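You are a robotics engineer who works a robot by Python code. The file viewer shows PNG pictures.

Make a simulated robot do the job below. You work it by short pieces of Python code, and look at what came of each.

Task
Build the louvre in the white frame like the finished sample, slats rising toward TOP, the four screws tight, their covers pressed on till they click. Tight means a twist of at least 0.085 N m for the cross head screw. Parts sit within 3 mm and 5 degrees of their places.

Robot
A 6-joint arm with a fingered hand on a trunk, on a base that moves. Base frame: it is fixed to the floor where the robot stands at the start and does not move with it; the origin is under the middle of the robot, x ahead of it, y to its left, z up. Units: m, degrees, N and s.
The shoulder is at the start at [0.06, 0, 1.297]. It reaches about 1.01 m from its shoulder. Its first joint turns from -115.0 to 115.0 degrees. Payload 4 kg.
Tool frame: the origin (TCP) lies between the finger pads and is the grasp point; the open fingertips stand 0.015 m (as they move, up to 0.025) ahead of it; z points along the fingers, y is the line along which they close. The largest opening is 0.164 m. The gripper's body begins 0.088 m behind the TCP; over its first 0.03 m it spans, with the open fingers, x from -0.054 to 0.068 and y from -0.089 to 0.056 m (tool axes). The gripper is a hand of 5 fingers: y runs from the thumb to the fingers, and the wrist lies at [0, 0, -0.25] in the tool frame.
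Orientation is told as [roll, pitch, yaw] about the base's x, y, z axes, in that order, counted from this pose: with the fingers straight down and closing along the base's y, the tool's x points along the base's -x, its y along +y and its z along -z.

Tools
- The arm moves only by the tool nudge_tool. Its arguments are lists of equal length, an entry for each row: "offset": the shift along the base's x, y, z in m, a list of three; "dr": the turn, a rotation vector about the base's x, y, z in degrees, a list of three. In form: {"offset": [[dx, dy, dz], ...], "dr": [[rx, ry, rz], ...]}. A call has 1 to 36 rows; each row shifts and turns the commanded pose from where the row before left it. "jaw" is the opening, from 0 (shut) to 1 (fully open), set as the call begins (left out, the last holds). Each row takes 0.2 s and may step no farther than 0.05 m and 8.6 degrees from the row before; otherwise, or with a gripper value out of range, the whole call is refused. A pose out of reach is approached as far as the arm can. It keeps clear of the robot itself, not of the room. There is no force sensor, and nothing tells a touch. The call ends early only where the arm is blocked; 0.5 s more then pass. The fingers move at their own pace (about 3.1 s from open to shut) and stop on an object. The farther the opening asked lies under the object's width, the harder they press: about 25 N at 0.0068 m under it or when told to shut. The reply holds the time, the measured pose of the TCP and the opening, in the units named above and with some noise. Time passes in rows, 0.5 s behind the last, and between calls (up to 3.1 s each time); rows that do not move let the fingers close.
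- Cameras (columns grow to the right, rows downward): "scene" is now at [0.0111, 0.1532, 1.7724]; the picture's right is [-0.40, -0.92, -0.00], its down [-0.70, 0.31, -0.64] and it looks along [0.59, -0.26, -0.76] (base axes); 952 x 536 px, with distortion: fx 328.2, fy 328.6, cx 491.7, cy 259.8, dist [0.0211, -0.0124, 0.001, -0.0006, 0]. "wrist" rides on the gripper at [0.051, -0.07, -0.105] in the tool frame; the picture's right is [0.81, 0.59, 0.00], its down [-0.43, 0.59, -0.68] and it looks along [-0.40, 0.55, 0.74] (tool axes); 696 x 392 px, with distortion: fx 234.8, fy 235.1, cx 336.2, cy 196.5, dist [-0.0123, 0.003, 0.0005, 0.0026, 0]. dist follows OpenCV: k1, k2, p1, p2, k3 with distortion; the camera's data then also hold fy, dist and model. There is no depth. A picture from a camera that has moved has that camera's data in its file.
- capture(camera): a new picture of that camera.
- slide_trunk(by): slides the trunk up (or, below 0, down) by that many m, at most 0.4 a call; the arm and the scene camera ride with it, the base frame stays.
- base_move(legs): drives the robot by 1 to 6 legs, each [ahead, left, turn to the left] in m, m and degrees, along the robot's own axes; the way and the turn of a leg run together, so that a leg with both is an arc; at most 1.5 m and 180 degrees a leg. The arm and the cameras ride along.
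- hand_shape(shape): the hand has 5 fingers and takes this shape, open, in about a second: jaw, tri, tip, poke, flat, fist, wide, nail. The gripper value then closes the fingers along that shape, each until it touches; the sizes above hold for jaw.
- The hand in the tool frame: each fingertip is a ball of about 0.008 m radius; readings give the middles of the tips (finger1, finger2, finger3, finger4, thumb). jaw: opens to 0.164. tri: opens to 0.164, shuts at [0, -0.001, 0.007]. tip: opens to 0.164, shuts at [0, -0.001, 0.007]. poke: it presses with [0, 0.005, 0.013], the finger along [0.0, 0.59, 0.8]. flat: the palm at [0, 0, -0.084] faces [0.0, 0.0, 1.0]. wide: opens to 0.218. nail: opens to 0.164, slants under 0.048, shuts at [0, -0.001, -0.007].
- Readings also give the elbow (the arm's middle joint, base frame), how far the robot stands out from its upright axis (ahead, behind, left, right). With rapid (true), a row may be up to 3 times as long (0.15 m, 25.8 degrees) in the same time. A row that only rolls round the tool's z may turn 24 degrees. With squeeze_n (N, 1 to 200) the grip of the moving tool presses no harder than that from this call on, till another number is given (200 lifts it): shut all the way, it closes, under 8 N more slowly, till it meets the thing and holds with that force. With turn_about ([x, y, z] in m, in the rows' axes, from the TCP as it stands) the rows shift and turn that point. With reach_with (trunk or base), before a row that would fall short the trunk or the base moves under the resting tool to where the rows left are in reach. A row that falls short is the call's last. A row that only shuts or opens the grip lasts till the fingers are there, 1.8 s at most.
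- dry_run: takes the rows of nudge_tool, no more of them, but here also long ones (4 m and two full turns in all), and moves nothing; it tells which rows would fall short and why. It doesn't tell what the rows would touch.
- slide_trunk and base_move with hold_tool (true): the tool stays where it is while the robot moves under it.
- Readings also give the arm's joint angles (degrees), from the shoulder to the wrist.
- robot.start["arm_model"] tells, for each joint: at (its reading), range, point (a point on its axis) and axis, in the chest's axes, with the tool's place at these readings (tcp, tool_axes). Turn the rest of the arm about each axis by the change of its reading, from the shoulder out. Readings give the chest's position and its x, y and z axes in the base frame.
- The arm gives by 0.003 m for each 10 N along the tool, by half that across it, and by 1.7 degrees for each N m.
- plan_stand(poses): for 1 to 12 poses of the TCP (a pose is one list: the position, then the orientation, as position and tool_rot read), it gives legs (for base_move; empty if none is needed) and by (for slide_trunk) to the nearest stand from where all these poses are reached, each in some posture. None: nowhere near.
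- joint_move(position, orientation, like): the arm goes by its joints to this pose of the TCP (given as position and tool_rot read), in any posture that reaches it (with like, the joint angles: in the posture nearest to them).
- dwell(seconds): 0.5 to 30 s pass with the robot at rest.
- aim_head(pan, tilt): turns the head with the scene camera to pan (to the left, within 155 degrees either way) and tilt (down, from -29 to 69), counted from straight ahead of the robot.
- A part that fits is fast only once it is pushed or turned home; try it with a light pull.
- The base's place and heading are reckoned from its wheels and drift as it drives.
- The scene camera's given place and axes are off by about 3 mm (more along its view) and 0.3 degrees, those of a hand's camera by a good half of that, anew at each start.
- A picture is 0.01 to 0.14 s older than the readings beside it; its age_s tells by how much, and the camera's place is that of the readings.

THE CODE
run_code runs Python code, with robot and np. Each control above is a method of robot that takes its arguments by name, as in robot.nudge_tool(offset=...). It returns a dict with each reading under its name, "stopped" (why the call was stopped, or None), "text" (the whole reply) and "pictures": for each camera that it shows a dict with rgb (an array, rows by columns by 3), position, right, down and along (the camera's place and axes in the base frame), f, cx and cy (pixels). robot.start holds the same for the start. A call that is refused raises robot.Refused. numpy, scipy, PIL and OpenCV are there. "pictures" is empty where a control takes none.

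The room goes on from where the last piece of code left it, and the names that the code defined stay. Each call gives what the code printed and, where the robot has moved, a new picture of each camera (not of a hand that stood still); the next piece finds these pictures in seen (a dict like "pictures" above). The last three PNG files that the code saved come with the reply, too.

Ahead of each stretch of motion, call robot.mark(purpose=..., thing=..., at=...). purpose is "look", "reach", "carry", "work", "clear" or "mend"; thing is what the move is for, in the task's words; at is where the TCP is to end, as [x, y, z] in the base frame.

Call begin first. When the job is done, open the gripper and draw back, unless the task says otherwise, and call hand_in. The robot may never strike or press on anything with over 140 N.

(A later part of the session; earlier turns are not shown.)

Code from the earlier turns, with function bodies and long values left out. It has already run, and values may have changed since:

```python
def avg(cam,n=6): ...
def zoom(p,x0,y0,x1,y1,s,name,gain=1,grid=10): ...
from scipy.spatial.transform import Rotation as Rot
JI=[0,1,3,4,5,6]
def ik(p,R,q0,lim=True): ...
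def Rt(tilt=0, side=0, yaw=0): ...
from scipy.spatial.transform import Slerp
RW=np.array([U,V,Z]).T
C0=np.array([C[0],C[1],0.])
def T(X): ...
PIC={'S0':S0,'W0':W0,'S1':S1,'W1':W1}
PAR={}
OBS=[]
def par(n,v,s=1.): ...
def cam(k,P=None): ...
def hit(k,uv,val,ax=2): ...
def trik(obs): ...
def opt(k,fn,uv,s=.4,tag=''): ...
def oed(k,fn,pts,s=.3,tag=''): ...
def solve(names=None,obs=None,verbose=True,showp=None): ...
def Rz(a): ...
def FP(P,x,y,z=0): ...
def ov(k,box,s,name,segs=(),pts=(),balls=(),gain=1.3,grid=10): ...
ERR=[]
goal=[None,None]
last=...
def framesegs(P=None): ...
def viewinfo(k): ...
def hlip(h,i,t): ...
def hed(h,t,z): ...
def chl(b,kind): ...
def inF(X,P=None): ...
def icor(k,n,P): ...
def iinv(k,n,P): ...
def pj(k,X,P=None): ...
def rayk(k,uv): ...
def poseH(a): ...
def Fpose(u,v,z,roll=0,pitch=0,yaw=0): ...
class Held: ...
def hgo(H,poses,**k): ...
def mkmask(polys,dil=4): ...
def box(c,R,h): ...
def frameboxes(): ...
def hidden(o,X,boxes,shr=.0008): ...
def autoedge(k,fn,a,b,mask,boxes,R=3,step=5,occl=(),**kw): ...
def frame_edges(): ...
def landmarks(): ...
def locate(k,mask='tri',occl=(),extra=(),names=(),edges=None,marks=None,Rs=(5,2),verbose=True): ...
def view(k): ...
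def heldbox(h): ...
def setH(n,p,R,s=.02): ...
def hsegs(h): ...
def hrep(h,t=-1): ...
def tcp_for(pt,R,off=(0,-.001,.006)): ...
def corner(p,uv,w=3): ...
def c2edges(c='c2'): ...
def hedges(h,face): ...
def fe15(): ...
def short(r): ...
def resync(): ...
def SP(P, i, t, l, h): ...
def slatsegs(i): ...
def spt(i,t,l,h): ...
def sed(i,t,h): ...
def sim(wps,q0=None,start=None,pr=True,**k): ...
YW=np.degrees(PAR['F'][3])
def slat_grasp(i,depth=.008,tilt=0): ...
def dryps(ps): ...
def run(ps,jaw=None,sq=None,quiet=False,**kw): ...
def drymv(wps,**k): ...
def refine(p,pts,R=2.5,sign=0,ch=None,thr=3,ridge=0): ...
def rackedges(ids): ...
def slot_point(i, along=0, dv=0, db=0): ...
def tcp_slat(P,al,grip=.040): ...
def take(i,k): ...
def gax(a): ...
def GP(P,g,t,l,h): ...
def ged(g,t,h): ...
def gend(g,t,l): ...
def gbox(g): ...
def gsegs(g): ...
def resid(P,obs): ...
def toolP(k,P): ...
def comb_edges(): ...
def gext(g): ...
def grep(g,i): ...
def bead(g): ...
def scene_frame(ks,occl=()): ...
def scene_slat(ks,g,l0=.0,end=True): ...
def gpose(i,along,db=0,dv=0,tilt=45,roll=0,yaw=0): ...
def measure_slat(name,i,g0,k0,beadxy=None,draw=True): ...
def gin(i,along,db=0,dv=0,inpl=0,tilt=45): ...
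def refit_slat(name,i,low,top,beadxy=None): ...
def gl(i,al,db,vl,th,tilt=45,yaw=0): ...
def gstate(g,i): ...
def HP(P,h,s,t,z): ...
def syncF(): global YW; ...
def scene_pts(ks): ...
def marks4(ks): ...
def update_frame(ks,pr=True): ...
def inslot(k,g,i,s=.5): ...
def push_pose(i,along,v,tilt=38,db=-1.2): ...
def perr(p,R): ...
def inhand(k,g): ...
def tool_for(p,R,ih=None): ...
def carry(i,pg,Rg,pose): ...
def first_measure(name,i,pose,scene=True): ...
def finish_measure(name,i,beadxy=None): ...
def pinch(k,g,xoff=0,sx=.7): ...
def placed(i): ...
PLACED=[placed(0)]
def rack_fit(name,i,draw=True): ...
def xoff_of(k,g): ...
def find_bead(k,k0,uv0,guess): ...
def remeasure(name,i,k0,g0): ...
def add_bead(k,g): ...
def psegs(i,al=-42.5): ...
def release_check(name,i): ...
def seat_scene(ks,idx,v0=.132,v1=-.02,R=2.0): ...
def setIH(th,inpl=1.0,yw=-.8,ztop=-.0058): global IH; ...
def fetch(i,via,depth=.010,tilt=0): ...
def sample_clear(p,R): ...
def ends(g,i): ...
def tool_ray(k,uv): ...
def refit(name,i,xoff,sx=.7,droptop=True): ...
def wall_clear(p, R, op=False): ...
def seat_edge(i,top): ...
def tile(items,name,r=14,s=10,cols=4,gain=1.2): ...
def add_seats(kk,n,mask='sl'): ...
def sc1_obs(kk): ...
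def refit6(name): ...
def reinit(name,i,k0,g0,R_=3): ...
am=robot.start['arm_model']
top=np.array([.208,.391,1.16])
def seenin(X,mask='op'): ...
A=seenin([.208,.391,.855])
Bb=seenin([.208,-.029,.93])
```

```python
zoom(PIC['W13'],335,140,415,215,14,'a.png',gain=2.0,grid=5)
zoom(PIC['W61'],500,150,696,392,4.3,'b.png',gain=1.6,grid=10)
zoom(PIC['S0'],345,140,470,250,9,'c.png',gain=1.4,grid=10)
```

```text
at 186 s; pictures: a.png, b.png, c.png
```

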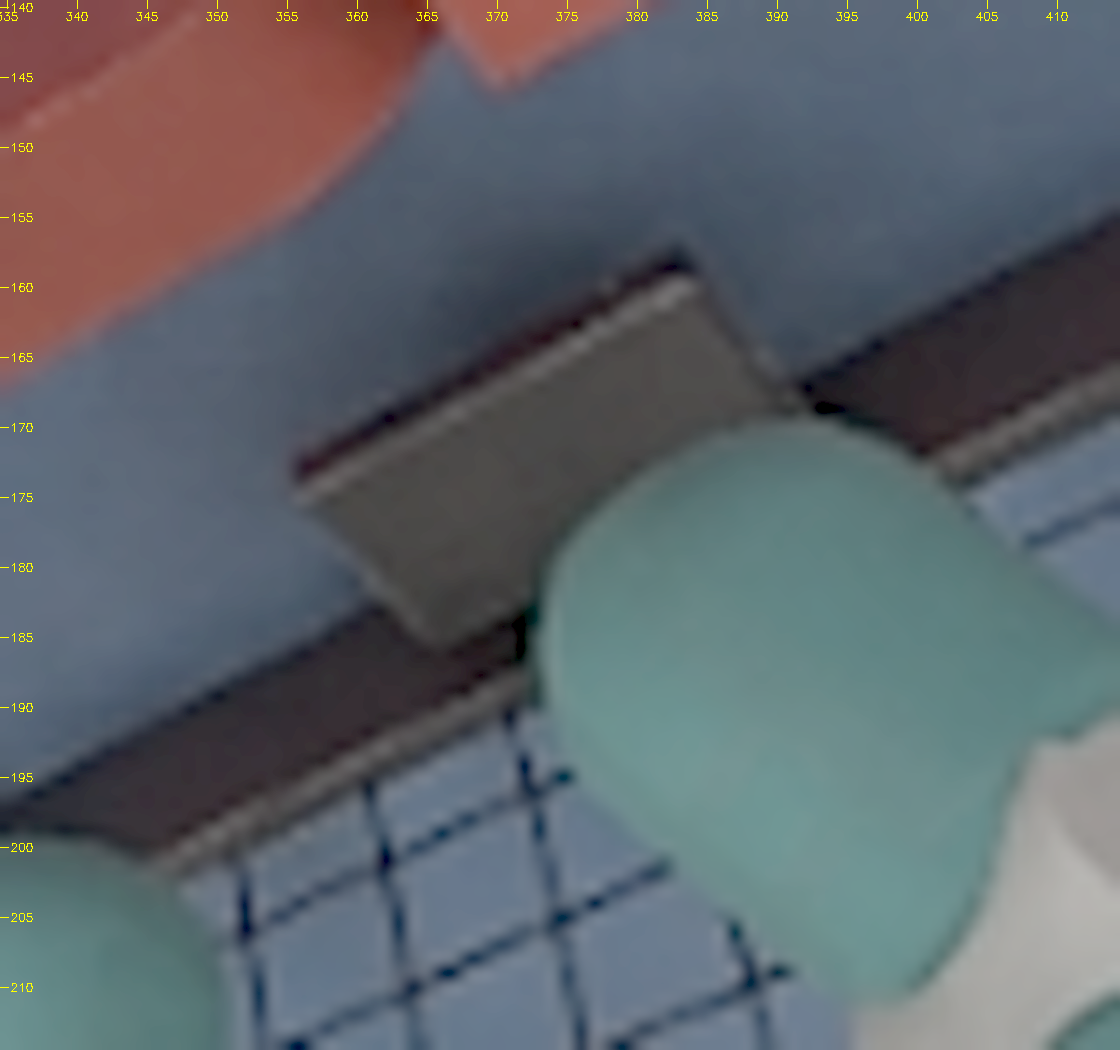

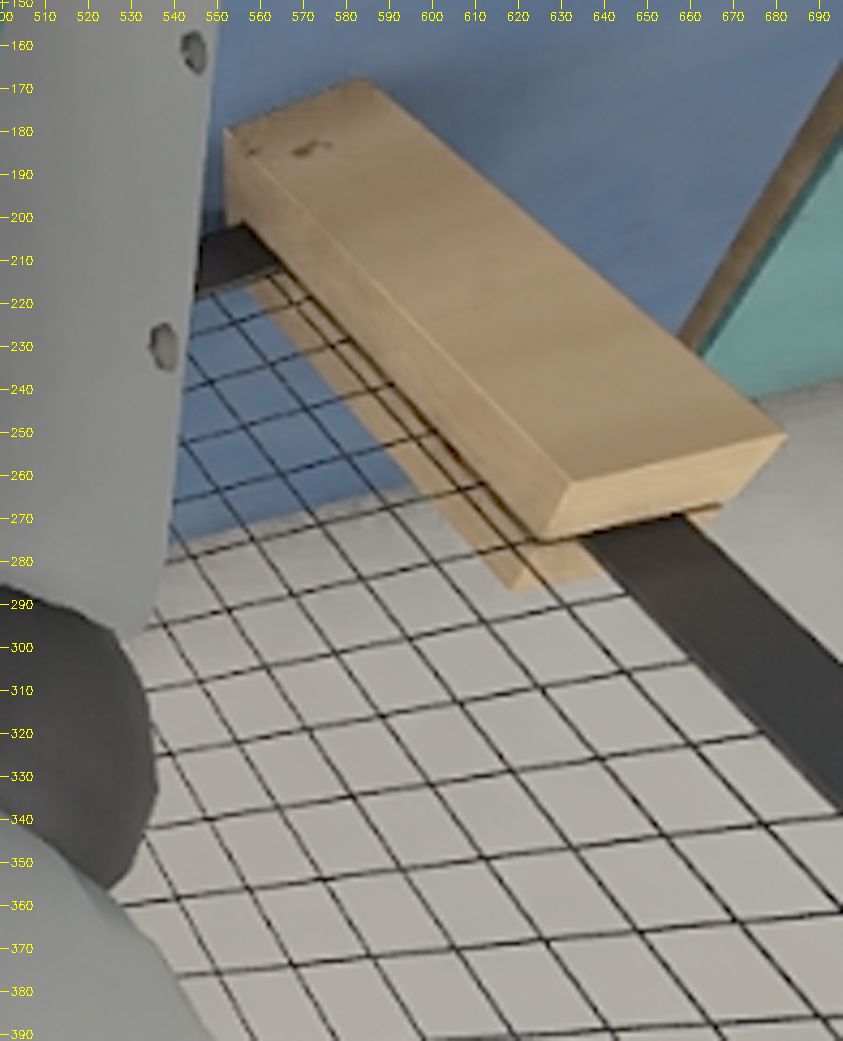

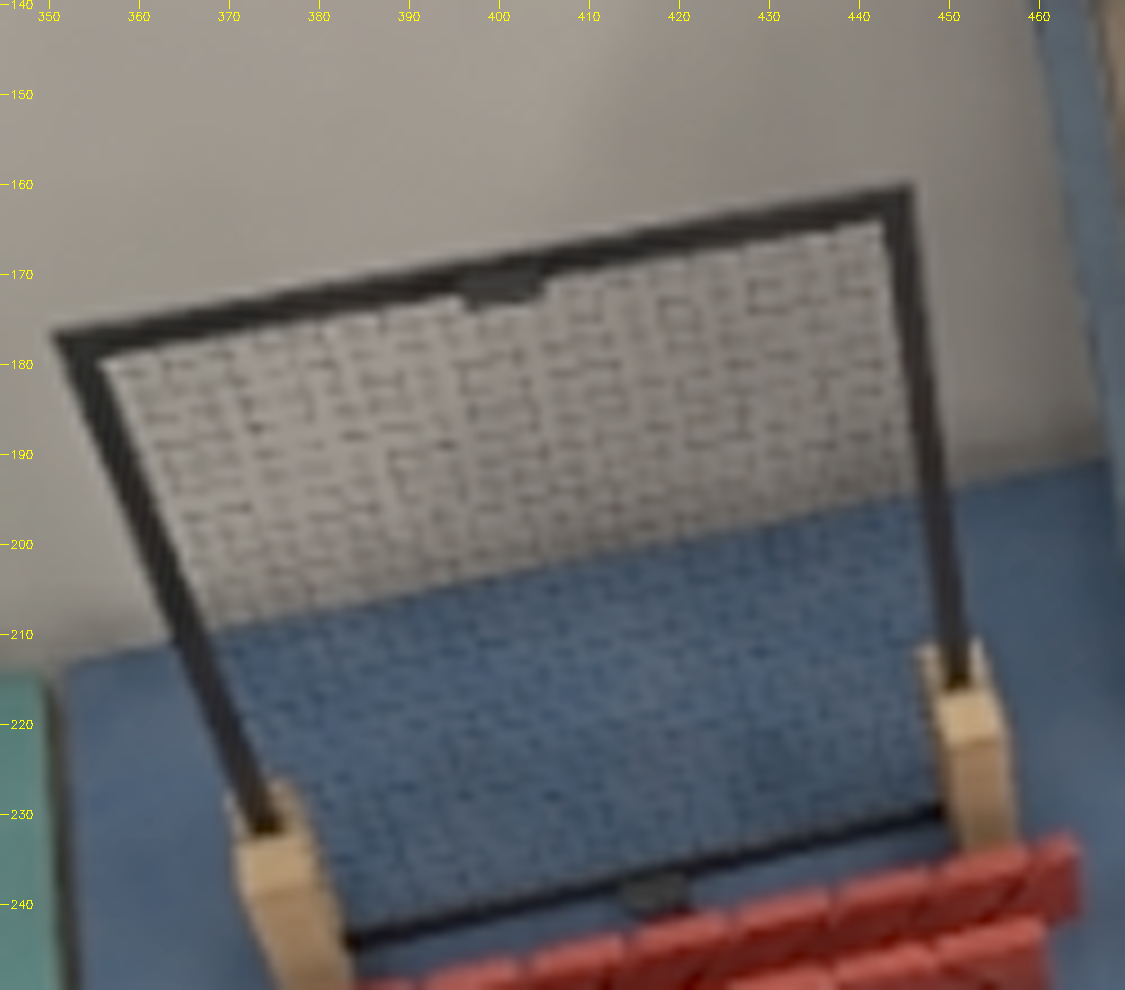

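```python
par('md',[.146,.314,.012,.003,.014,.018,.006,.003],[.004,.004,.003,.0015,.002,.003,.002,.001])  # half width,height,bar,thickness,tab half width,tab length,tab centre from edge,tab thickness
par('m0',[.216,.391,.8486,0,0,0],[.01,.01,.0004,.002,.03,.02])
def MP(P,g,n,l,h): a=P[g];return a[:3]+gax(a)@np.array([n,l,h])
def medges(g):
    E={}
    for nn,nm in((0,'f'),(1,'b')):
        for io,im in((0,'o'),(1,'i')):
            for s,sm in((1,'L'),(-1,'R')):
                E[sm+im+nm]=(lambda nn,io,s:lambda P:tuple(MP(P,g,nn*P['md'][3],s*(P['md'][0]-io*P['md'][2]),h) for h in(io*P['md'][2],P['md'][1]-io*P['md'][2])))(nn,io,s)
            for s,sm in((1,'T'),(0,'B')):
                E[sm+im+nm]=(lambda nn,io,s:lambda P:tuple(MP(P,g,nn*P['md'][3],l*(P['md'][0]-io*P['md'][2]),P['md'][1]-io*P['md'][2] if s else io*P['md'][2]) for l in(1,-1)))(nn,io,s)
    return E
def tabpt(g,top,tip,l,up):
    def f(P):
        d=P['md'];h=(d[1]-d[6] if top else d[6])+up*d[7]/2;return MP(P,g,-tip*d[5],l*d[4],h)
    return f
def msegs(g):
    S=[e(PAR)+((0,255,0) if n[2]=='f' else (0,160,255),) for n,e in medges(g).items()]
    for top in(0,1):
        for up in(-1,1):
            S.append((tabpt(g,top,1,1,up)(PAR),tabpt(g,top,1,-1,up)(PAR),(255,255,0)))
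            for l in(-1,1): S.append((tabpt(g,top,1,l,up)(PAR),tabpt(g,top,0,l,up)(PAR),(255,255,0)))
    return S
def medge_obs(kk,g,names,mask=None,R=3,step=5,rng=(.03,.97),s=.3):
    E=medges(g);view(kk)
    for n in names:
        r=rng
        if isinstance(n,tuple): n,r=n
        a,b=E[n](PAR);q=autoedge(kk,E[n],a+r[0]*(b-a),a+r[1]*(b-a),mask,[],R,step=step)
        if len(q)>=3: oed(kk,E[n],q,s,'m'+n)
        else: print('no',kk,n)
ov('Sm',(235,230,420,360),7,'a.png',segs=msegs('m0'))
ov('W13',(150,60,696,392),2.4,'b.png',segs=msegs('m0'))
ov('W49',(330,120,696,392),3.4,'c.png',segs=msegs('m0'))
```

```text
at 186 s; pictures: a.png, b.png, c.png
```

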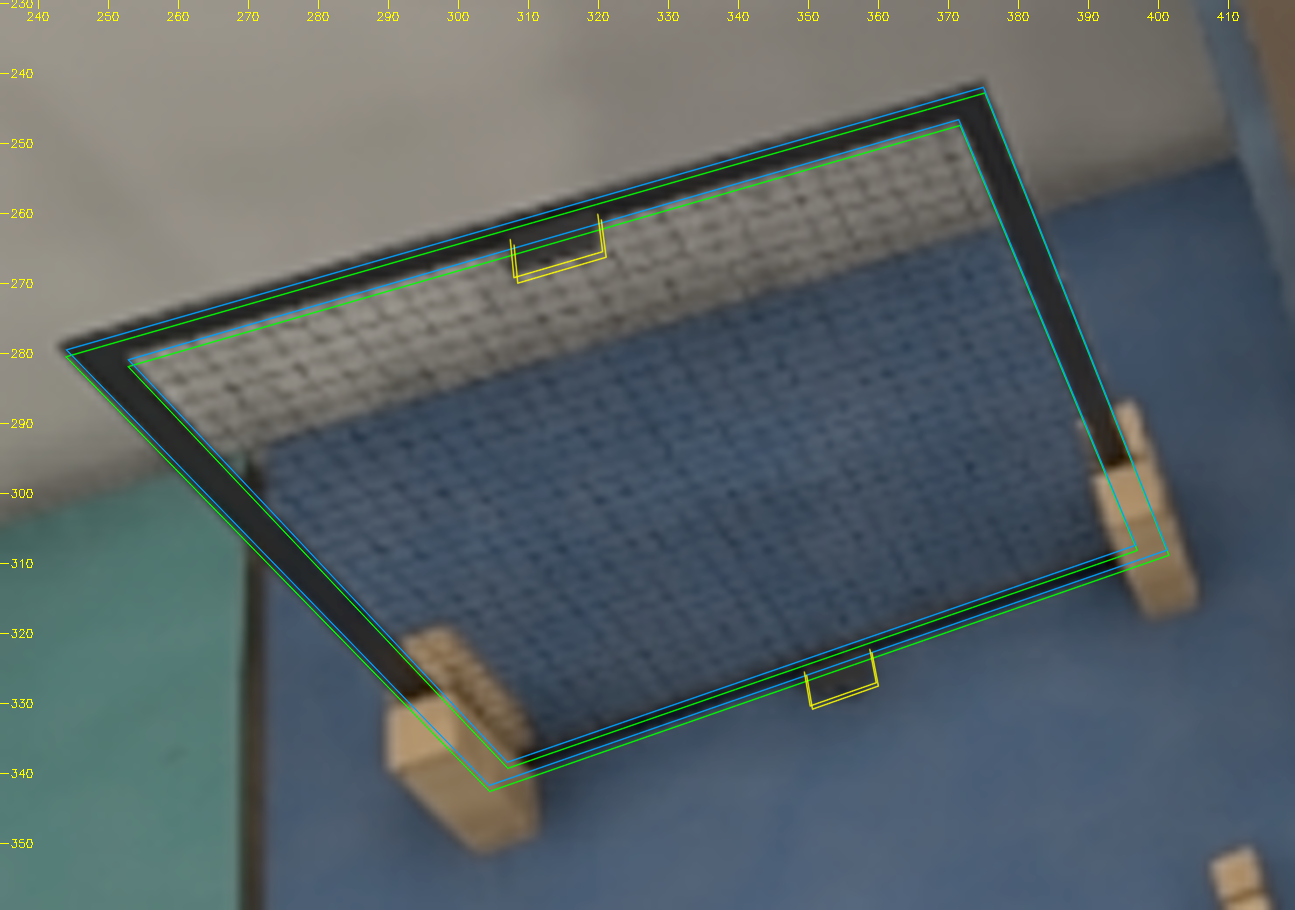

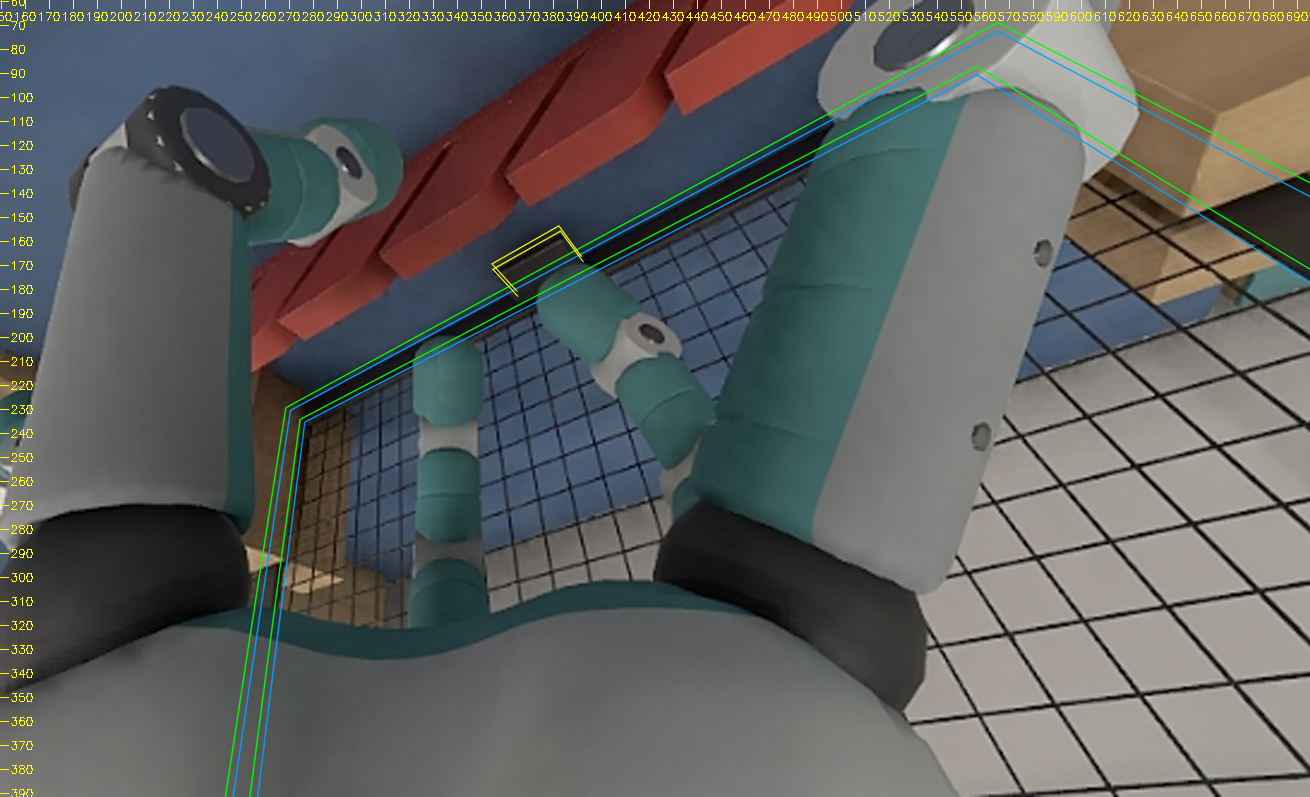

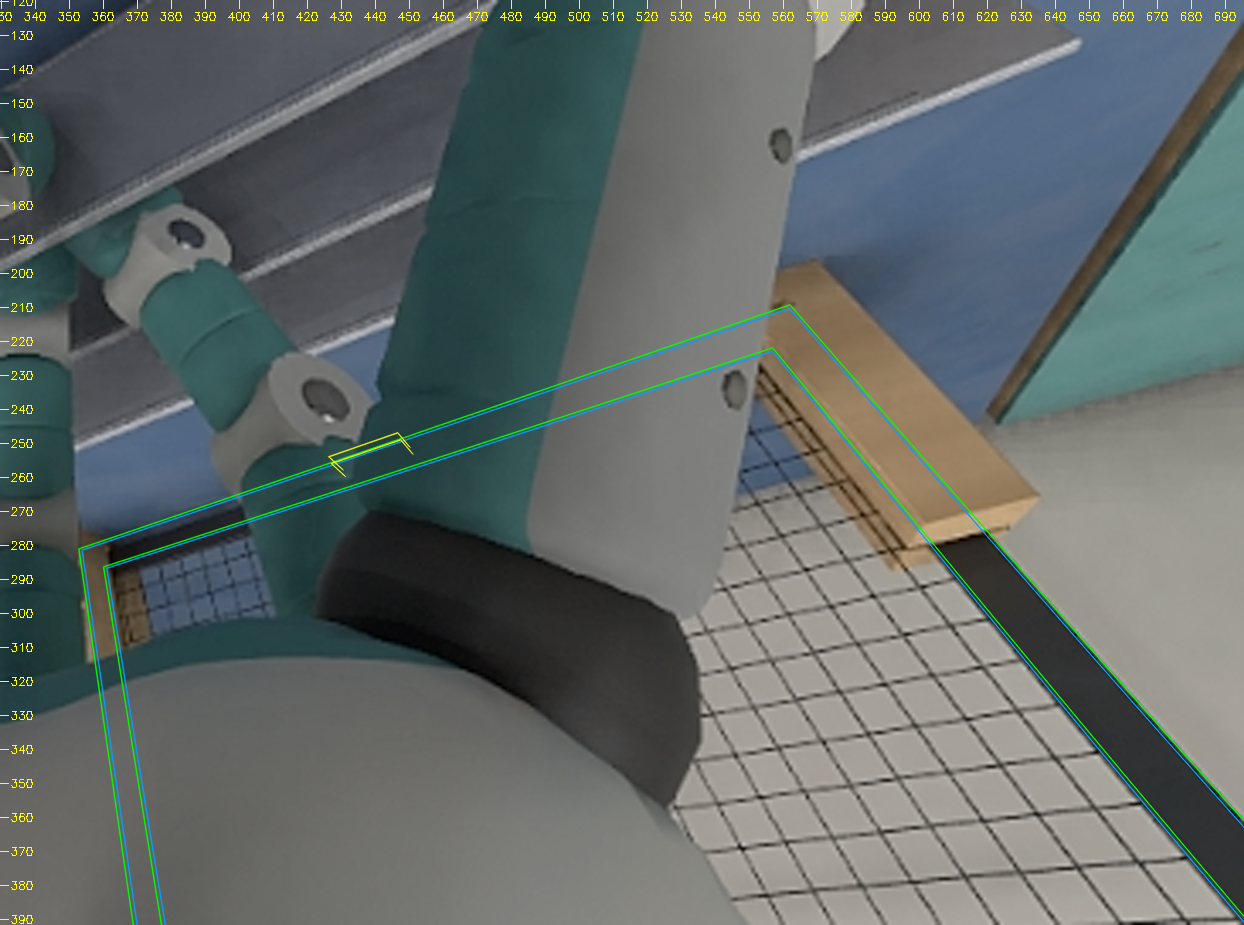

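```python
g='m0'
for it,R_ in enumerate((3.5,2)):
    OBS[:]=[o for o in OBS if not o[5].startswith('m')]
    Rs_=2. if it==0 else 1.3
    medge_obs('Sm',g,['Tob',('Tif',(.05,.4)),('Tif',(.6,.95)),('Lof',(.4,.5)),('Lof',(.72,.97)),('Lib',(.72,.95)),('Rof',(.4,.97)),('Rif',(.4,.95)),('Bof',(.15,.42)),('Bof',(.58,.88))],R=Rs_,step=3,s=.2)
    medge_obs('S0',g,['Tob',('Tif',(.05,.4)),('Tif',(.6,.95)),('Lof',(.4,.97)),('Lif',(.4,.95)),('Rof',(.4,.97)),('Rif',(.4,.95))],R=Rs_,step=3,s=.25)
    for kk in('W49','W55','W61','W43'): medge_obs(kk,g,[('Lof',(.3,.9)),('Lib',(.28,.9))],R=R_)
    medge_obs('W13',g,[('Bof',(.22,.42)),('Bof',(.58,.7)),('Bib',(.22,.4))],R=R_+1,step=4)
    opt('W13',tabpt(g,0,1,1,1),(384.2,159.4),.4,'mt');opt('W13',tabpt(g,0,1,-1,1),(355.2,174.6),.4,'mt');opt('W13',tabpt(g,0,0,-1,1),(365.6,186.3),.5,'mt')
    opt('W13',tabpt(g,0,1,1,-1),(383.3,156.7),.5,'mt')
    opt('Sm',tabpt(g,1,0,1,1),(307.2,262.6),.3,'mt');opt('Sm',tabpt(g,1,0,-1,1),(319.4,259.2),.3,'mt');opt('Sm',tabpt(g,1,1,1,-1),(307.8,268.6),.3,'mt');opt('Sm',tabpt(g,1,1,-1,-1),(320.2,265.2),.3,'mt')
    obs=[o for o in OBS if o[5].startswith('m')]
    solve(['m0','md','vSm','vW13','vW49','vW55','vW61','vW43'],obs,showp=['m0','md'])
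print(tabpt(g,1,.5,0,0)(PAR),tabpt(g,1,0,0,0)(PAR))
ov('Sm',(235,230,420,360),7,'a.png',segs=msegs('m0'));ov('W13',(335,140,415,215),12,'b.png',segs=msegs('m0'),gain=2)
```

```text
no Sm Lof
no W61 Lof
m0 [218.8 390.9 848.6  -0.4  -1.3  -4.9] +- [0.8 0.3 0.4 1.4 4.6 2.3]
md [147.2 317.4  13.4   0.2  14.2  18.7   6.9   2.5] +- [0.3 1.3 0.2 0.3 0.2 0.4 0.4 0.5]
W13 mBib 0.5/0.1
no Sm Lof
no W61 Lof
m0 [218.8 391.1 848.9   0.1  -0.5  -5.6] +- [0.8 0.3 0.4 1.4 4.5 2.3]
md [147.2 315.8  12.7   3.2  14.1  18.3   6.    2.7] +- [0.3 1.3 0.2 0.3 0.2 0.4 0.4 0.5]

[0.2095 0.3911 1.1587] [0.2187 0.3911 1.1587]
at 186 s; pictures: a.png, b.png
```

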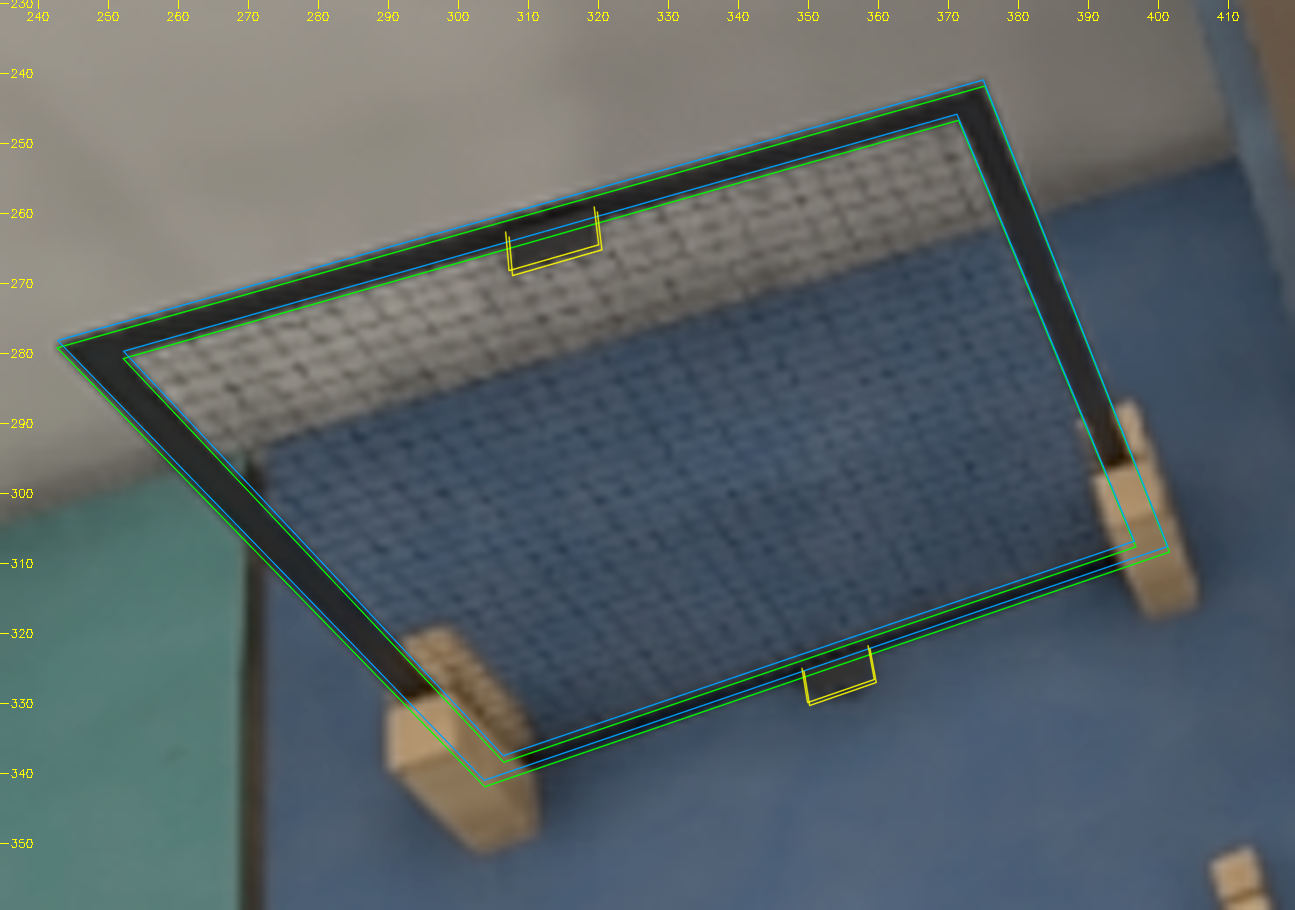

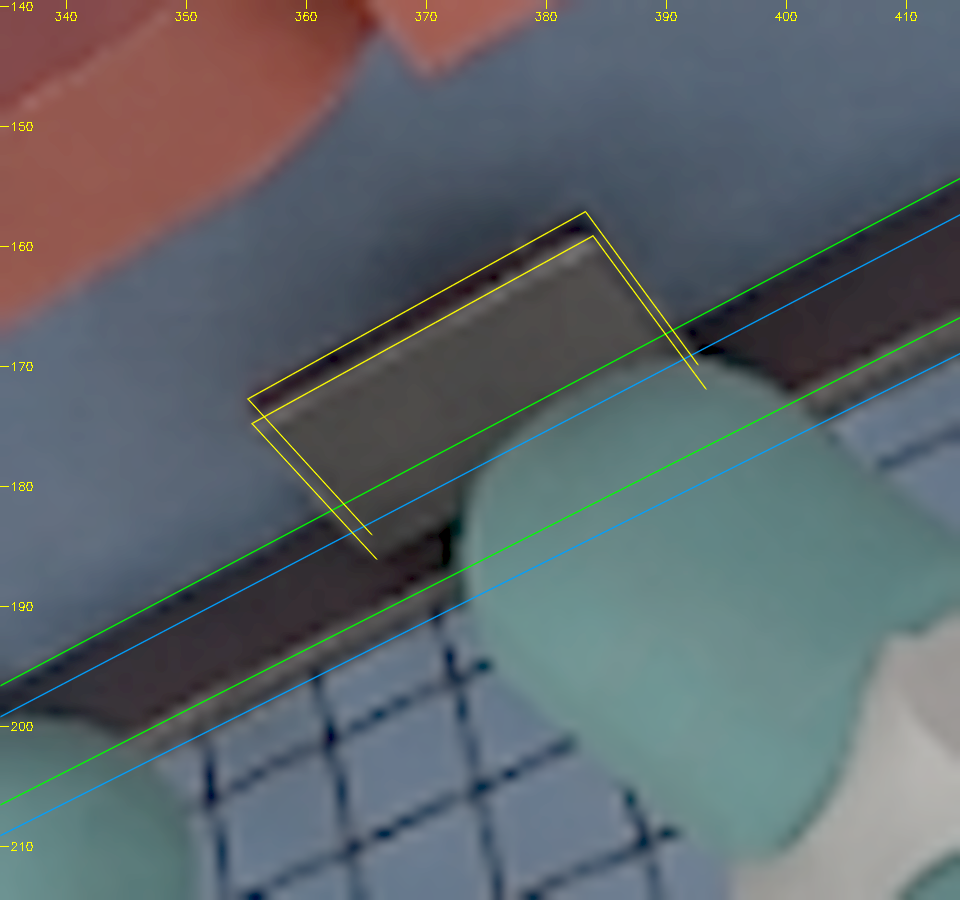

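```python
print(hit('W61',(632,261.5),.2188-.016,0),hit('W61',(624.5,275),.2188-.001,0),hit('W61',(552,179.5),.8486,2))
PAR['md'][:4]=[.1469,.3145,.012,.003]
def lay(phi,ub=-.1572,dv=0,dz=0,psi=None,off=.0105):
    # mesh standing on its lower back edge at frame u=ub, leaning phi toward TOP; returns TCP pose
    d=PAR['md'];f=np.radians(phi);a=np.array([np.sin(f),0,np.cos(f)]);n=np.array([np.cos(f),0,-np.sin(f)])
    piv=np.array([ub,dv,-.0047+dz]);c=piv+a*(d[1]-d[6])-n*(d[3]+off)
    R=Rt((phi if psi is None else psi)-90,0,YW);return tcp_for(FP(PAR,*c),R,(0,0,.0062)),R
def chain(poses,sh,hd=0.,q0=None,n=6):
    Rc=Rz(np.radians(hd));pc=np.array(sh)-Rc@np.array([.0597,.001,0]);q=np.array(q0 if q0 is not None else last['joint angles'],float);Q=[];E=[]
    P_=[]
    for (a,A),(b,Bm) in zip(poses[:-1],poses[1:]):
        sl=Slerp([0,1],Rot.from_matrix([A,Bm]))
        for t in np.arange(1,n+1)/n: P_.append((a+t*(b-a),sl(t).as_matrix()))
    for p,R in P_:
        q,e=ik(Rc.T@(p-pc),Rc.T@R,q);Q.append(q);E.append(e)
    return np.array(Q),np.array(E)
Rp=Rt(-90,0,-.3);pp=tcp_for([.2085,.391,1.1587],Rp,(0,0,.0062))
def meshpath(phi0,psi0):
    return [(goal[0],goal[1]),(np.array([.05,.15,1.08]),Rt(-35,0,0)),(pp-[.05,0,0],Rp),(pp,Rp),(pp+[0,0,.09],Rp),lay(phi0,-.13,0,.03,psi0),lay(phi0,-.13,0,0,psi0)]+[lay(f,-.1572,0,0,max(psi0,f*.9)) for f in(30,45,60,75,90)]
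for sh in[(-.357,.045,1.297),(-.50,-.12,1.297),(-.50,-.12,1.15),(-.55,-.1,1.15),(-.55,-.1,1.05),(-.6,0,1.15),(-.5,-.2,1.1)]:
    for phi0,psi0 in[(10,15),(20,30)]:
        Q,E=chain(meshpath(phi0,psi0),sh,n=5);Q=Q[8:];print(sh,phi0,'maxerr %.0f'%E[8:].max(),'at',(E[8:].argmax()+8)//5,'min',np.round(Q.min(0)[JI]),'max',np.round(Q.max(0)[JI]),'step',np.round(np.abs(np.diff(Q,axis=0)).max(0)[JI]))
```

```text
[0.2028 0.5246 0.9225] [0.2178 0.52   0.9261] [0.1864 0.5195 0.8486]
(-0.357, 0.045, 1.297) 10 maxerr 210 at 5 min [ -58.  -18.  113. -129.    2. -170.] max [ 71.  45. 147. 163.  81. 166.] step [105.  43.  18. 132.  25. 255.]
(-0.357, 0.045, 1.297) 20 maxerr 128 at 5 min [ -53.  -18.  113. -129.    2. -170.] max [ 39.  45. 147. 163.  79. 166.] step [ 65.  17.  17. 126.  19. 176.]
(-0.5, -0.12, 1.297) 10 maxerr 70 at 5 min [ -52.    4.   59. -145.    8.   14.] max [-11.  70. 147.  -3.  68. 165.] step [ 5. 15. 28. 25.  8. 24.]
(-0.5, -0.12, 1.297) 20 maxerr 25 at 5 min [ -52.   -5.   59. -144.    8.   14.] max [-11.  70. 147.  -3.  64. 163.] step [ 7. 16. 26. 23. 12. 24.]
(-0.5, -0.12, 1.15) 10 maxerr 55 at 4 min [ -52.  -18.   62. -114.   15.   13.] max [-11.  55. 147.  -3.  59. 134.] step [ 4. 17. 28. 13. 12. 11.]
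(-0.5, -0.12, 1.15) 20 maxerr 34 at 4 min [ -52.  -18.   62. -113.   15.   13.] max [-11.  55. 144.  -3.  59. 130.] step [ 5. 17. 25. 15.  7. 16.]
(-0.55, -0.1, 1.15) 10 maxerr 37 at 4 min [ -47.  -18.   54. -126.   12.   10.] max [ -9.  59. 147.  -2.  55. 138.] step [ 4. 19. 30. 16.  7. 16.]
(-0.55, -0.1, 1.15) 20 maxerr 5 at 4 min [ -47.  -18.   54. -115.   12.   10.] max [ -9.  59. 139.  -2.  55. 129.] step [ 9. 18. 28. 20.  9. 24.]
(-0.55, -0.1, 1.05) 10 maxerr 71 at 4 min [ -47.  -18.   44. -108.   18.   10.] max [ -9.  53. 139.  -2.  58. 121.] step [ 4. 21. 33. 11. 17. 14.]
(-0.55, -0.1, 1.05) 20 maxerr 27 at 4 min [ -47.  -18.   44. -108.   19.   10.] max [ -9.  53. 129.  -2.  58. 118.] step [ 7. 20. 30. 26.  6. 28.]
(-0.6, 0, 1.15) 10 maxerr 41 at 10 min [ -38.  -18.   64. -164.  -48.  124.] max [   4.   55.  147. -117.   50.  167.] step [10. 16. 26. 14.  9. 12.]
(-0.6, 0, 1.15) 20 maxerr 41 at 10 min [ -38.  -13.   64. -164.  -48.   21.] max [  4.  55. 134. -20.  50. 166.] step [ 12.  16.  23. 101.  12. 107.]
(-0.5, -0.2, 1.1) 10 maxerr 32 at 4 min [ -57.  -18.   17. -102.   26.   21.] max [-18.  69. 143.  -4.  61. 123.] step [ 4. 31. 53. 13.  8. 25.]
(-0.5, -0.2, 1.1) 20 maxerr 11 at 4 min [ -56.  -18.   17. -102.   26.   21.] max [-18.  69. 134.  -4.  58. 112.] step [ 4. 30. 50. 13.  5. 20.]
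at 186 s; pictures: none, as the robot has not moved
```

```python
def meshpath(phi0,psi0):
    return [(goal[0],goal[1]),(np.array([.05,.15,1.08]),Rt(-35,0,0)),(pp-[.05,0,0],Rp),(pp,Rp),(pp+[0,0,.09],Rp),lay(phi0,-.135,0,.015,psi0),lay(phi0,-.135,0,0,psi0)]+[lay(f,-.1572,0,0,max(psi0,f*.9+4)) for f in(35,45,60,75,90)]
for sh in[(-.52,-.17,1.297),(-.55,-.17,1.297),(-.55,-.14,1.297),(-.52,-.17,1.22),(-.50,-.17,1.22),(-.48,-.17,1.22),(-.54,-.15,1.22)]:
    for phi0,psi0 in[(20,28),(26,36)]:
        Q,E=chain(meshpath(phi0,psi0),sh,n=4);Q=Q[6:];print(sh,phi0,'maxerr %.0f'%E[6:].max(),'at',(E[6:].argmax()+6)//4,'min',np.round(Q.min(0)[JI]),'max',np.round(Q.max(0)[JI]),'step',np.round(np.abs(np.diff(Q,axis=0)).max(0)[JI]))
```

```text
(-0.52, -0.17, 1.297) 20 maxerr 0 at 5 min [ -53.    3.   34. -130.   12.   17.] max [-15.  83. 147.  -2.  61. 156.] step [ 7. 24. 42. 21.  8. 22.]
(-0.52, -0.17, 1.297) 26 maxerr 0 at 4 min [ -53.    5.   34. -129.   12.   17.] max [-15.  83. 140.  -2.  61. 151.] step [ 9. 23. 40. 21. 11. 22.]
(-0.55, -0.17, 1.297) 20 maxerr 155 at 4 min [ -51.    6.    2. -132.   12.   16.] max [-14.  94. 143.  -2.  81. 156.] step [  9.  68. 123.  51.  35.  71.]
(-0.55, -0.17, 1.297) 26 maxerr 144 at 4 min [ -51.    9.    2. -130.   12.   16.] max [-14.  94. 135.  -2.  81. 150.] step [ 10.  65. 118.  52.  44.  69.]
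(-0.55, -0.14, 1.297) 20 maxerr 0 at 2 min [ -50.    4.   35. -139.   10.   13.] max [-12.  82. 145.  -1.  59. 159.] step [ 9. 23. 41. 25.  8. 26.]
(-0.55, -0.14, 1.297) 26 maxerr 0 at 2 min [ -50.    7.   35. -137.   10.   13.] max [-12.  82. 137.  -1.  59. 155.] step [10. 23. 39. 25. 11. 26.]
(-0.52, -0.17, 1.22) 20 maxerr 0 at 2 min [ -53.  -10.   41. -112.   16.   16.] max [-15.  73. 145.  -2.  59. 135.] step [ 7. 24. 41. 14. 10. 16.]
(-0.52, -0.17, 1.22) 26 maxerr 0 at 2 min [ -53.   -5.   41. -111.   16.   16.] max [-15.  73. 137.  -2.  59. 128.] step [ 9. 24. 39. 14. 11. 15.]
(-0.5, -0.17, 1.22) 20 maxerr 1 at 5 min [ -54.  -12.   48. -111.   16.   17.] max [-15.  69. 147.  -2.  61. 135.] step [ 7. 23. 37. 14. 10. 14.]
(-0.5, -0.17, 1.22) 26 maxerr 0 at 3 min [ -54.   -8.   48. -111.   16.   17.] max [-15.  69. 140.  -2.  61. 129.] step [ 9. 22. 36. 14. 11. 15.]
(-0.48, -0.17, 1.22) 20 maxerr 11 at 5 min [ -56.  -14.   53. -111.   16.   18.] max [-16.  66. 147.  -2.  63. 135.] step [ 6. 21. 35. 13.  9. 14.]
(-0.48, -0.17, 1.22) 26 maxerr 0 at 1 min [ -56.  -11.   53. -111.   16.   18.] max [-16.  66. 143.  -2.  63. 130.] step [ 9. 21. 33. 13. 11. 15.]
(-0.54, -0.15, 1.22) 20 maxerr 0 at 3 min [ -51.   -9.   42. -118.   14.   14.] max [-13.  72. 144.  -1.  58. 137.] step [ 8. 24. 40. 16. 11. 16.]
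(-0.54, -0.15, 1.22) 26 maxerr 0 at 3 min [ -51.   -4.   42. -113.   14.   14.] max [-13.  72. 136.  -1.  58. 129.] step [10. 23. 38. 16. 12. 16.]
at 186 s; pictures: none, as the robot has not moved
```

```python
print(len(ERR))
zoom(PIC['W58'],0,150,170,392,4.5,'a.png',gain=1.3)
zoom(PIC['W64'],0,170,170,392,4.5,'b.png',gain=1.3)
zoom(PIC['Sm'],570,210,690,340,8,'c.png',gain=1.3)
```

```text
23
at 186 s; pictures: a.png, b.png, c.png
```

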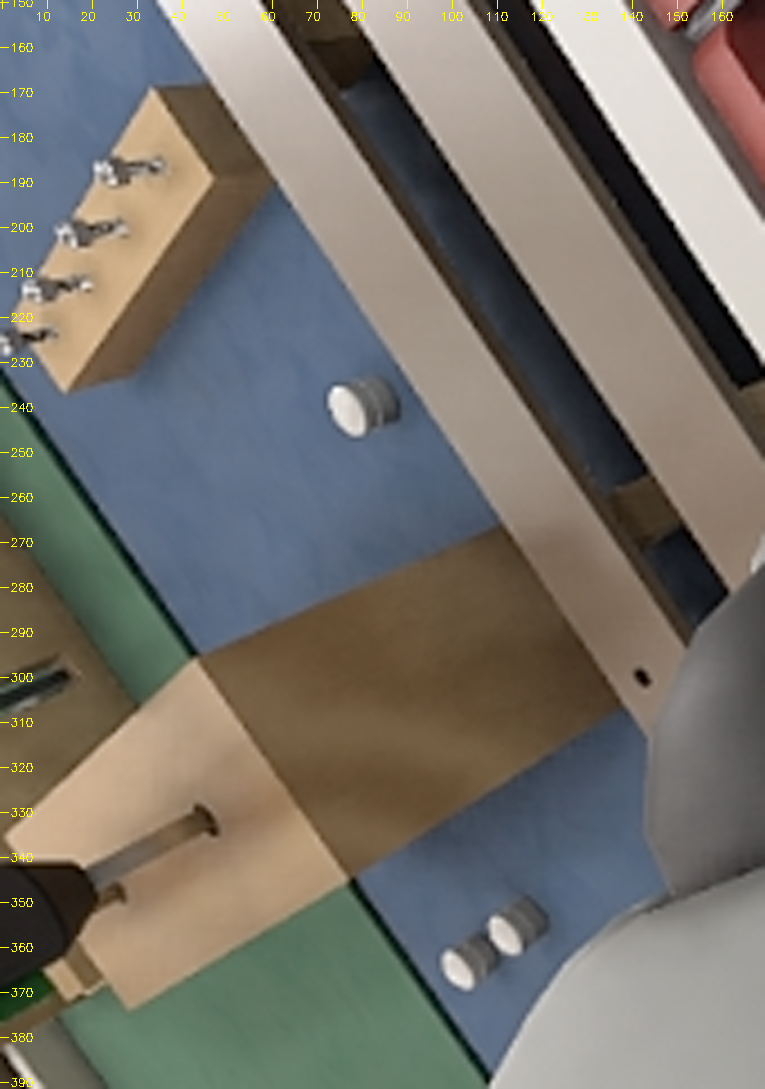

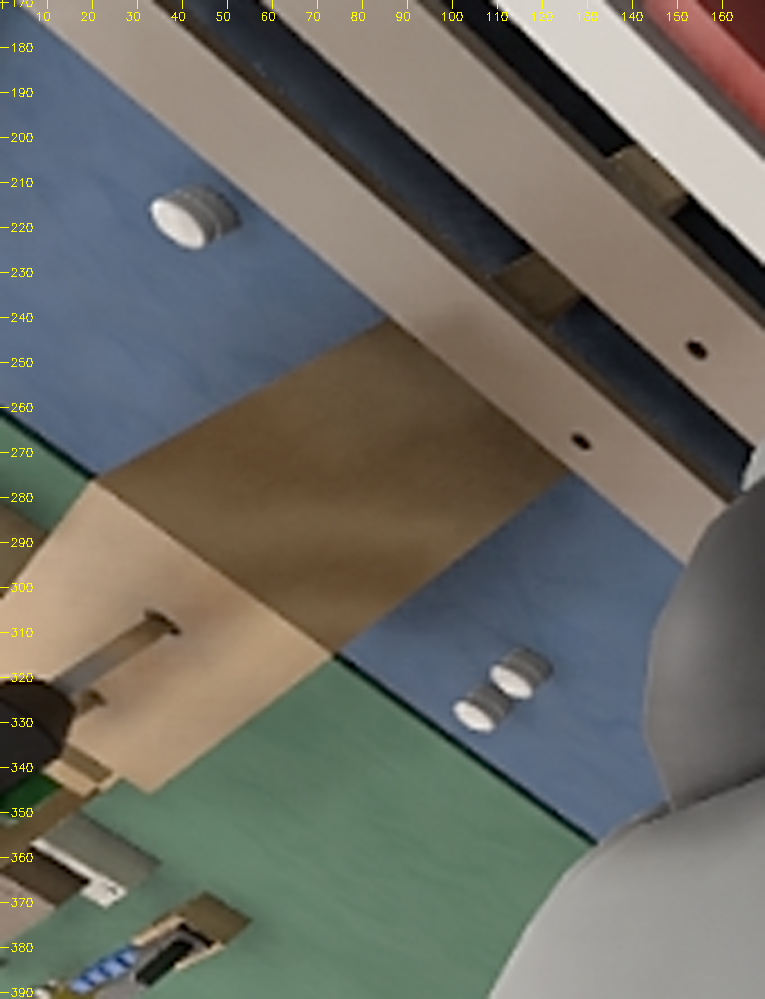

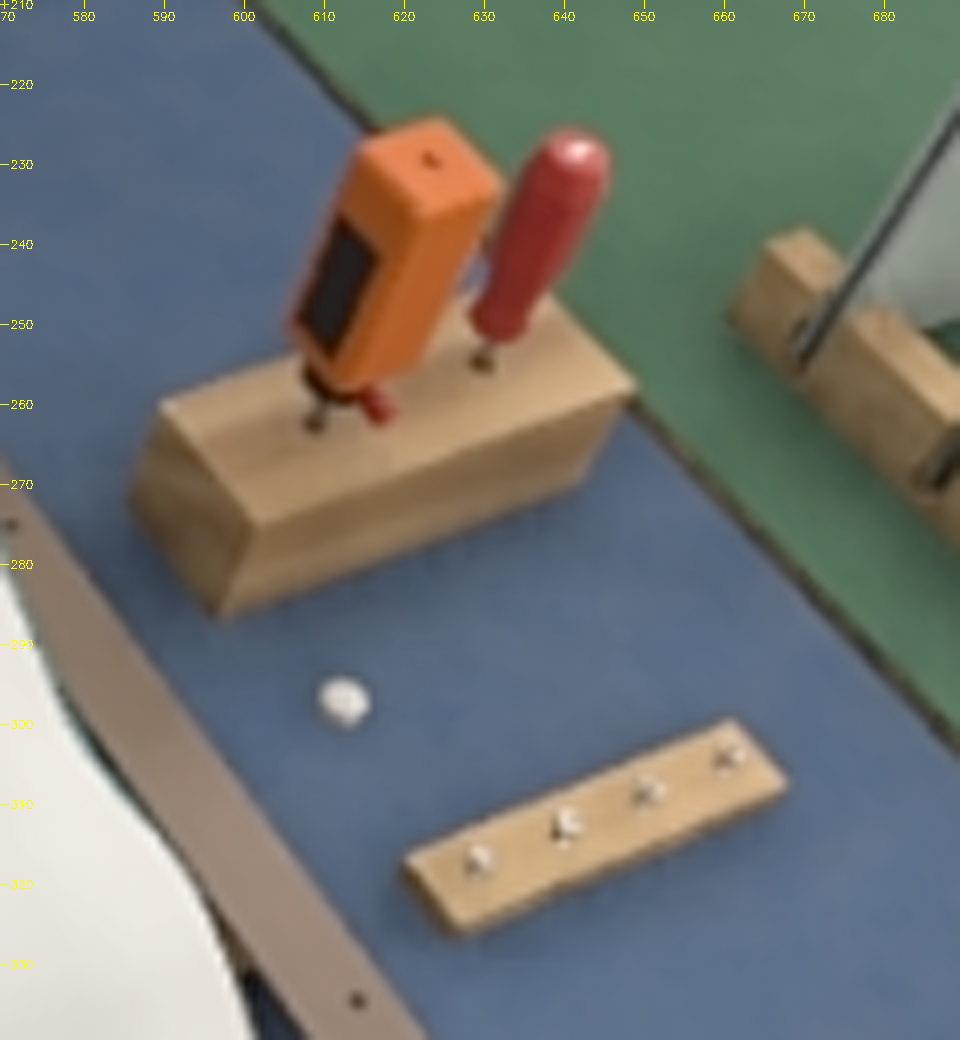

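```python
for nm,obs in[('cA',[('W58',(76.8,240.8)),('W64',(39.5,219.2)),('Sm',(612.8,296.7))]),('cB',[('W58',(111.8,357.3)),('W64',(113.2,321.0))]),('cC',[('W58',(101.3,365.0)),('W64',(105.0,328.5))])]:
    print(nm,trik(obs),[hit(a,b,.8606,2) for a,b in obs])
print(hit('Sm',(589.5,260.2),.93,2),hit('W58',(43.5,295.2),.93,2),trik([('Sm',(602,275)),('W58',(43.5,295.2)),('W64',(20.3,276.3))]),trik([('Sm',(589.5,260.2)),('W58',(77,345)),('W64',(73.7,315))]))
```

```text
cA (array([-0.0191, -0.4058,  0.8564]), [0.6, 0.2, 0.7]) [array([-0.0166, -0.3946,  0.8606]), array([-0.0162, -0.395 ,  0.8606]), array([-0.0203, -0.4036,  0.8606])]
cB (array([ 0.1553, -0.5168,  0.857 ]), [0.4, 0.4]) [array([ 0.1541, -0.5046,  0.8606]), array([ 0.1546, -0.5068,  0.8606])]
cC (array([ 0.1605, -0.577 ,  0.853 ]), [0.2, 0.2]) [array([ 0.158 , -0.551 ,  0.8606]), array([ 0.1585, -0.5524,  0.8606])]
[ 0.0986 -0.3748  0.93  ] [ 0.0439 -0.3378  0.93  ] (array([ 0.0371, -0.3845,  0.9174]), [0.7, 0.9, 0.2]) (array([ 0.1068, -0.3837,  0.9175]), [0.6, 0.0, 0.6])
at 186 s; pictures: none, as the robot has not moved
```

```python
def reachq(p,R,sh,hd=0.,q0=(0,30,0,100,0,40,0)):
    Rc=Rz(np.radians(hd));pc=np.array(sh)-Rc@np.array([.0597,.001,0]);q,e=ik(Rc.T@(np.array(p)-pc),Rc.T@R,np.array(q0,float));return np.round(q[JI]),round(e,1)
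for sh in[(-.475,-.20,1.22),(-.485,-.20,1.22),(-.475,-.20,1.25)]:
    for phi0,psi0 in[(20,28),(24,33)]:
        Q,E=chain(meshpath(phi0,psi0),sh,n=4);Q=Q[6:];print(sh,phi0,'maxerr %.0f'%E[6:].max(),'at',(E[6:].argmax()+6)//4,'min',np.round(Q.min(0)[JI]),'max',np.round(Q.max(0)[JI]),'step',np.round(np.abs(np.diff(Q,axis=0)).max(0)[JI]))
    for nm,p in[('cC',(.159,-.565,.86)),('FL',(.109,.16,.905)),('FLd',(.109,.16,1.1)),('NR',(-.132,-.157,.905)),('NRd',(-.132,-.157,1.1)),('drv',(.072,-.44,1.15))]: print('   ',nm,reachq(p,Rt(0,0,0),sh))
```

```text
(-0.475, -0.2, 1.22) 20 maxerr 0 at 5 min [ -58.  -12.   43. -108.   19.   21.] max [-19.  72. 147.  -2.  63. 133.] step [ 4. 24. 40. 12.  8. 15.]
(-0.475, -0.2, 1.22) 24 maxerr 0 at 2 min [ -58.  -10.   43. -108.   19.   21.] max [-19.  72. 143.  -2.  63. 130.] step [ 6. 24. 39. 12.  9. 13.]
    cC (array([ 30.,  78.,  39.,   0.,  63., -30.]), np.float64(0.0))
    FL (array([-32.,  62.,  62.,   0.,  56.,  32.]), np.float64(0.0))
    FLd (array([-32.,  48.,  59.,   0.,  73.,  32.]), np.float64(0.0))
    NR (array([ -7.,  24., 137.,   0.,  19.,   7.]), np.float64(0.0))
    NRd (array([ -7.,  -5., 134.,   0.,  51.,   7.]), np.float64(0.0))
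    drv (array([ 24.,  29.,  82.,   0.,  69., -24.]), np.float64(0.0))
(-0.485, -0.2, 1.22) 20 maxerr 0 at 2 min [ -57.  -11.   40. -108.   19.   20.] max [-18.  74. 146.  -2.  62. 133.] step [ 5. 25. 42. 12.  8. 16.]
(-0.485, -0.2, 1.22) 24 maxerr 0 at 2 min [ -57.   -9.   40. -108.   19.   20.] max [-18.  74. 142.  -2.  62. 129.] step [ 7. 24. 41. 12.  9. 14.]
    cC (array([ 30.,  81.,  33.,   0.,  66., -30.]), np.float64(0.0))
    FL (array([-31.,  64.,  59.,   0.,  57.,  31.]), np.float64(0.0))
    FLd (array([-31.,  50.,  55.,   0.,  75.,  31.]), np.float64(0.0))
    NR (array([ -7.,  25., 136.,   0.,  19.,   7.]), np.float64(0.0))
    NRd (array([ -7.,  -3., 133.,   0.,  51.,   7.]), np.float64(0.0))
    drv (array([ 23.,  31.,  80.,   0.,  70., -23.]), np.float64(0.0))
(-0.475, -0.2, 1.25) 20 maxerr 5 at 5 min [ -58.   -7.   41. -109.   17.   21.] max [-19.  75. 147.  -2.  63. 139.] step [ 4. 23. 40. 14.  8. 15.]
(-0.475, -0.2, 1.25) 24 maxerr 0 at 2 min [ -58.   -6.   41. -109.   17.   21.] max [-19.  75. 144.  -2.  63. 136.] step [ 6. 23. 39. 14. 10. 15.]
    cC (array([ 30.,  82.,  35.,   0.,  63., -30.]), np.float64(0.0))
    FL (array([-32.,  65.,  61.,   0.,  54.,  32.]), np.float64(0.0))
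    FLd (array([-32.,  49.,  61.,   0.,  70.,  32.]), np.float64(0.0))
    NR (array([ -7.,  30., 136.,   0.,  14.,   7.]), np.float64(0.0))
    NRd (array([ -7.,  -2., 136.,   0.,  46.,   7.]), np.float64(0.0))
    drv (array([ 24.,  31.,  84.,   0.,  65., -24.]), np.float64(0.0))
at 186 s; pictures: none, as the robot has not moved
```

```python
print(robot.start['stands out'],T(last['chest position']))
S=PIC['Sm'];segs=[]
c=T(last['chest position']);
for cx,cy,col in[(c[0],c[1],(0,255,0)),(-.54,-.2,(255,0,0))]:
    P_=[np.array([cx+a,cy+b,.25]) for a,b in[(.35,.31),(.35,-.32),(-.35,-.32),(-.35,.31)]]
    segs+=[(P_[j],P_[(j+1)%4],col) for j in range(4)]
ov('Sm',(400,250,952,536),2.4,'a.png',segs=segs,gain=1.6,grid=20)
ov('S0',(350,150,952,536),2.2,'b.png',segs=segs,gain=1.6,grid=20)
```

```text
[0.32, 0.308, 0.308, 0.567] [-0.4214  0.0457  1.2969]
at 186 s; pictures: a.png, b.png
```

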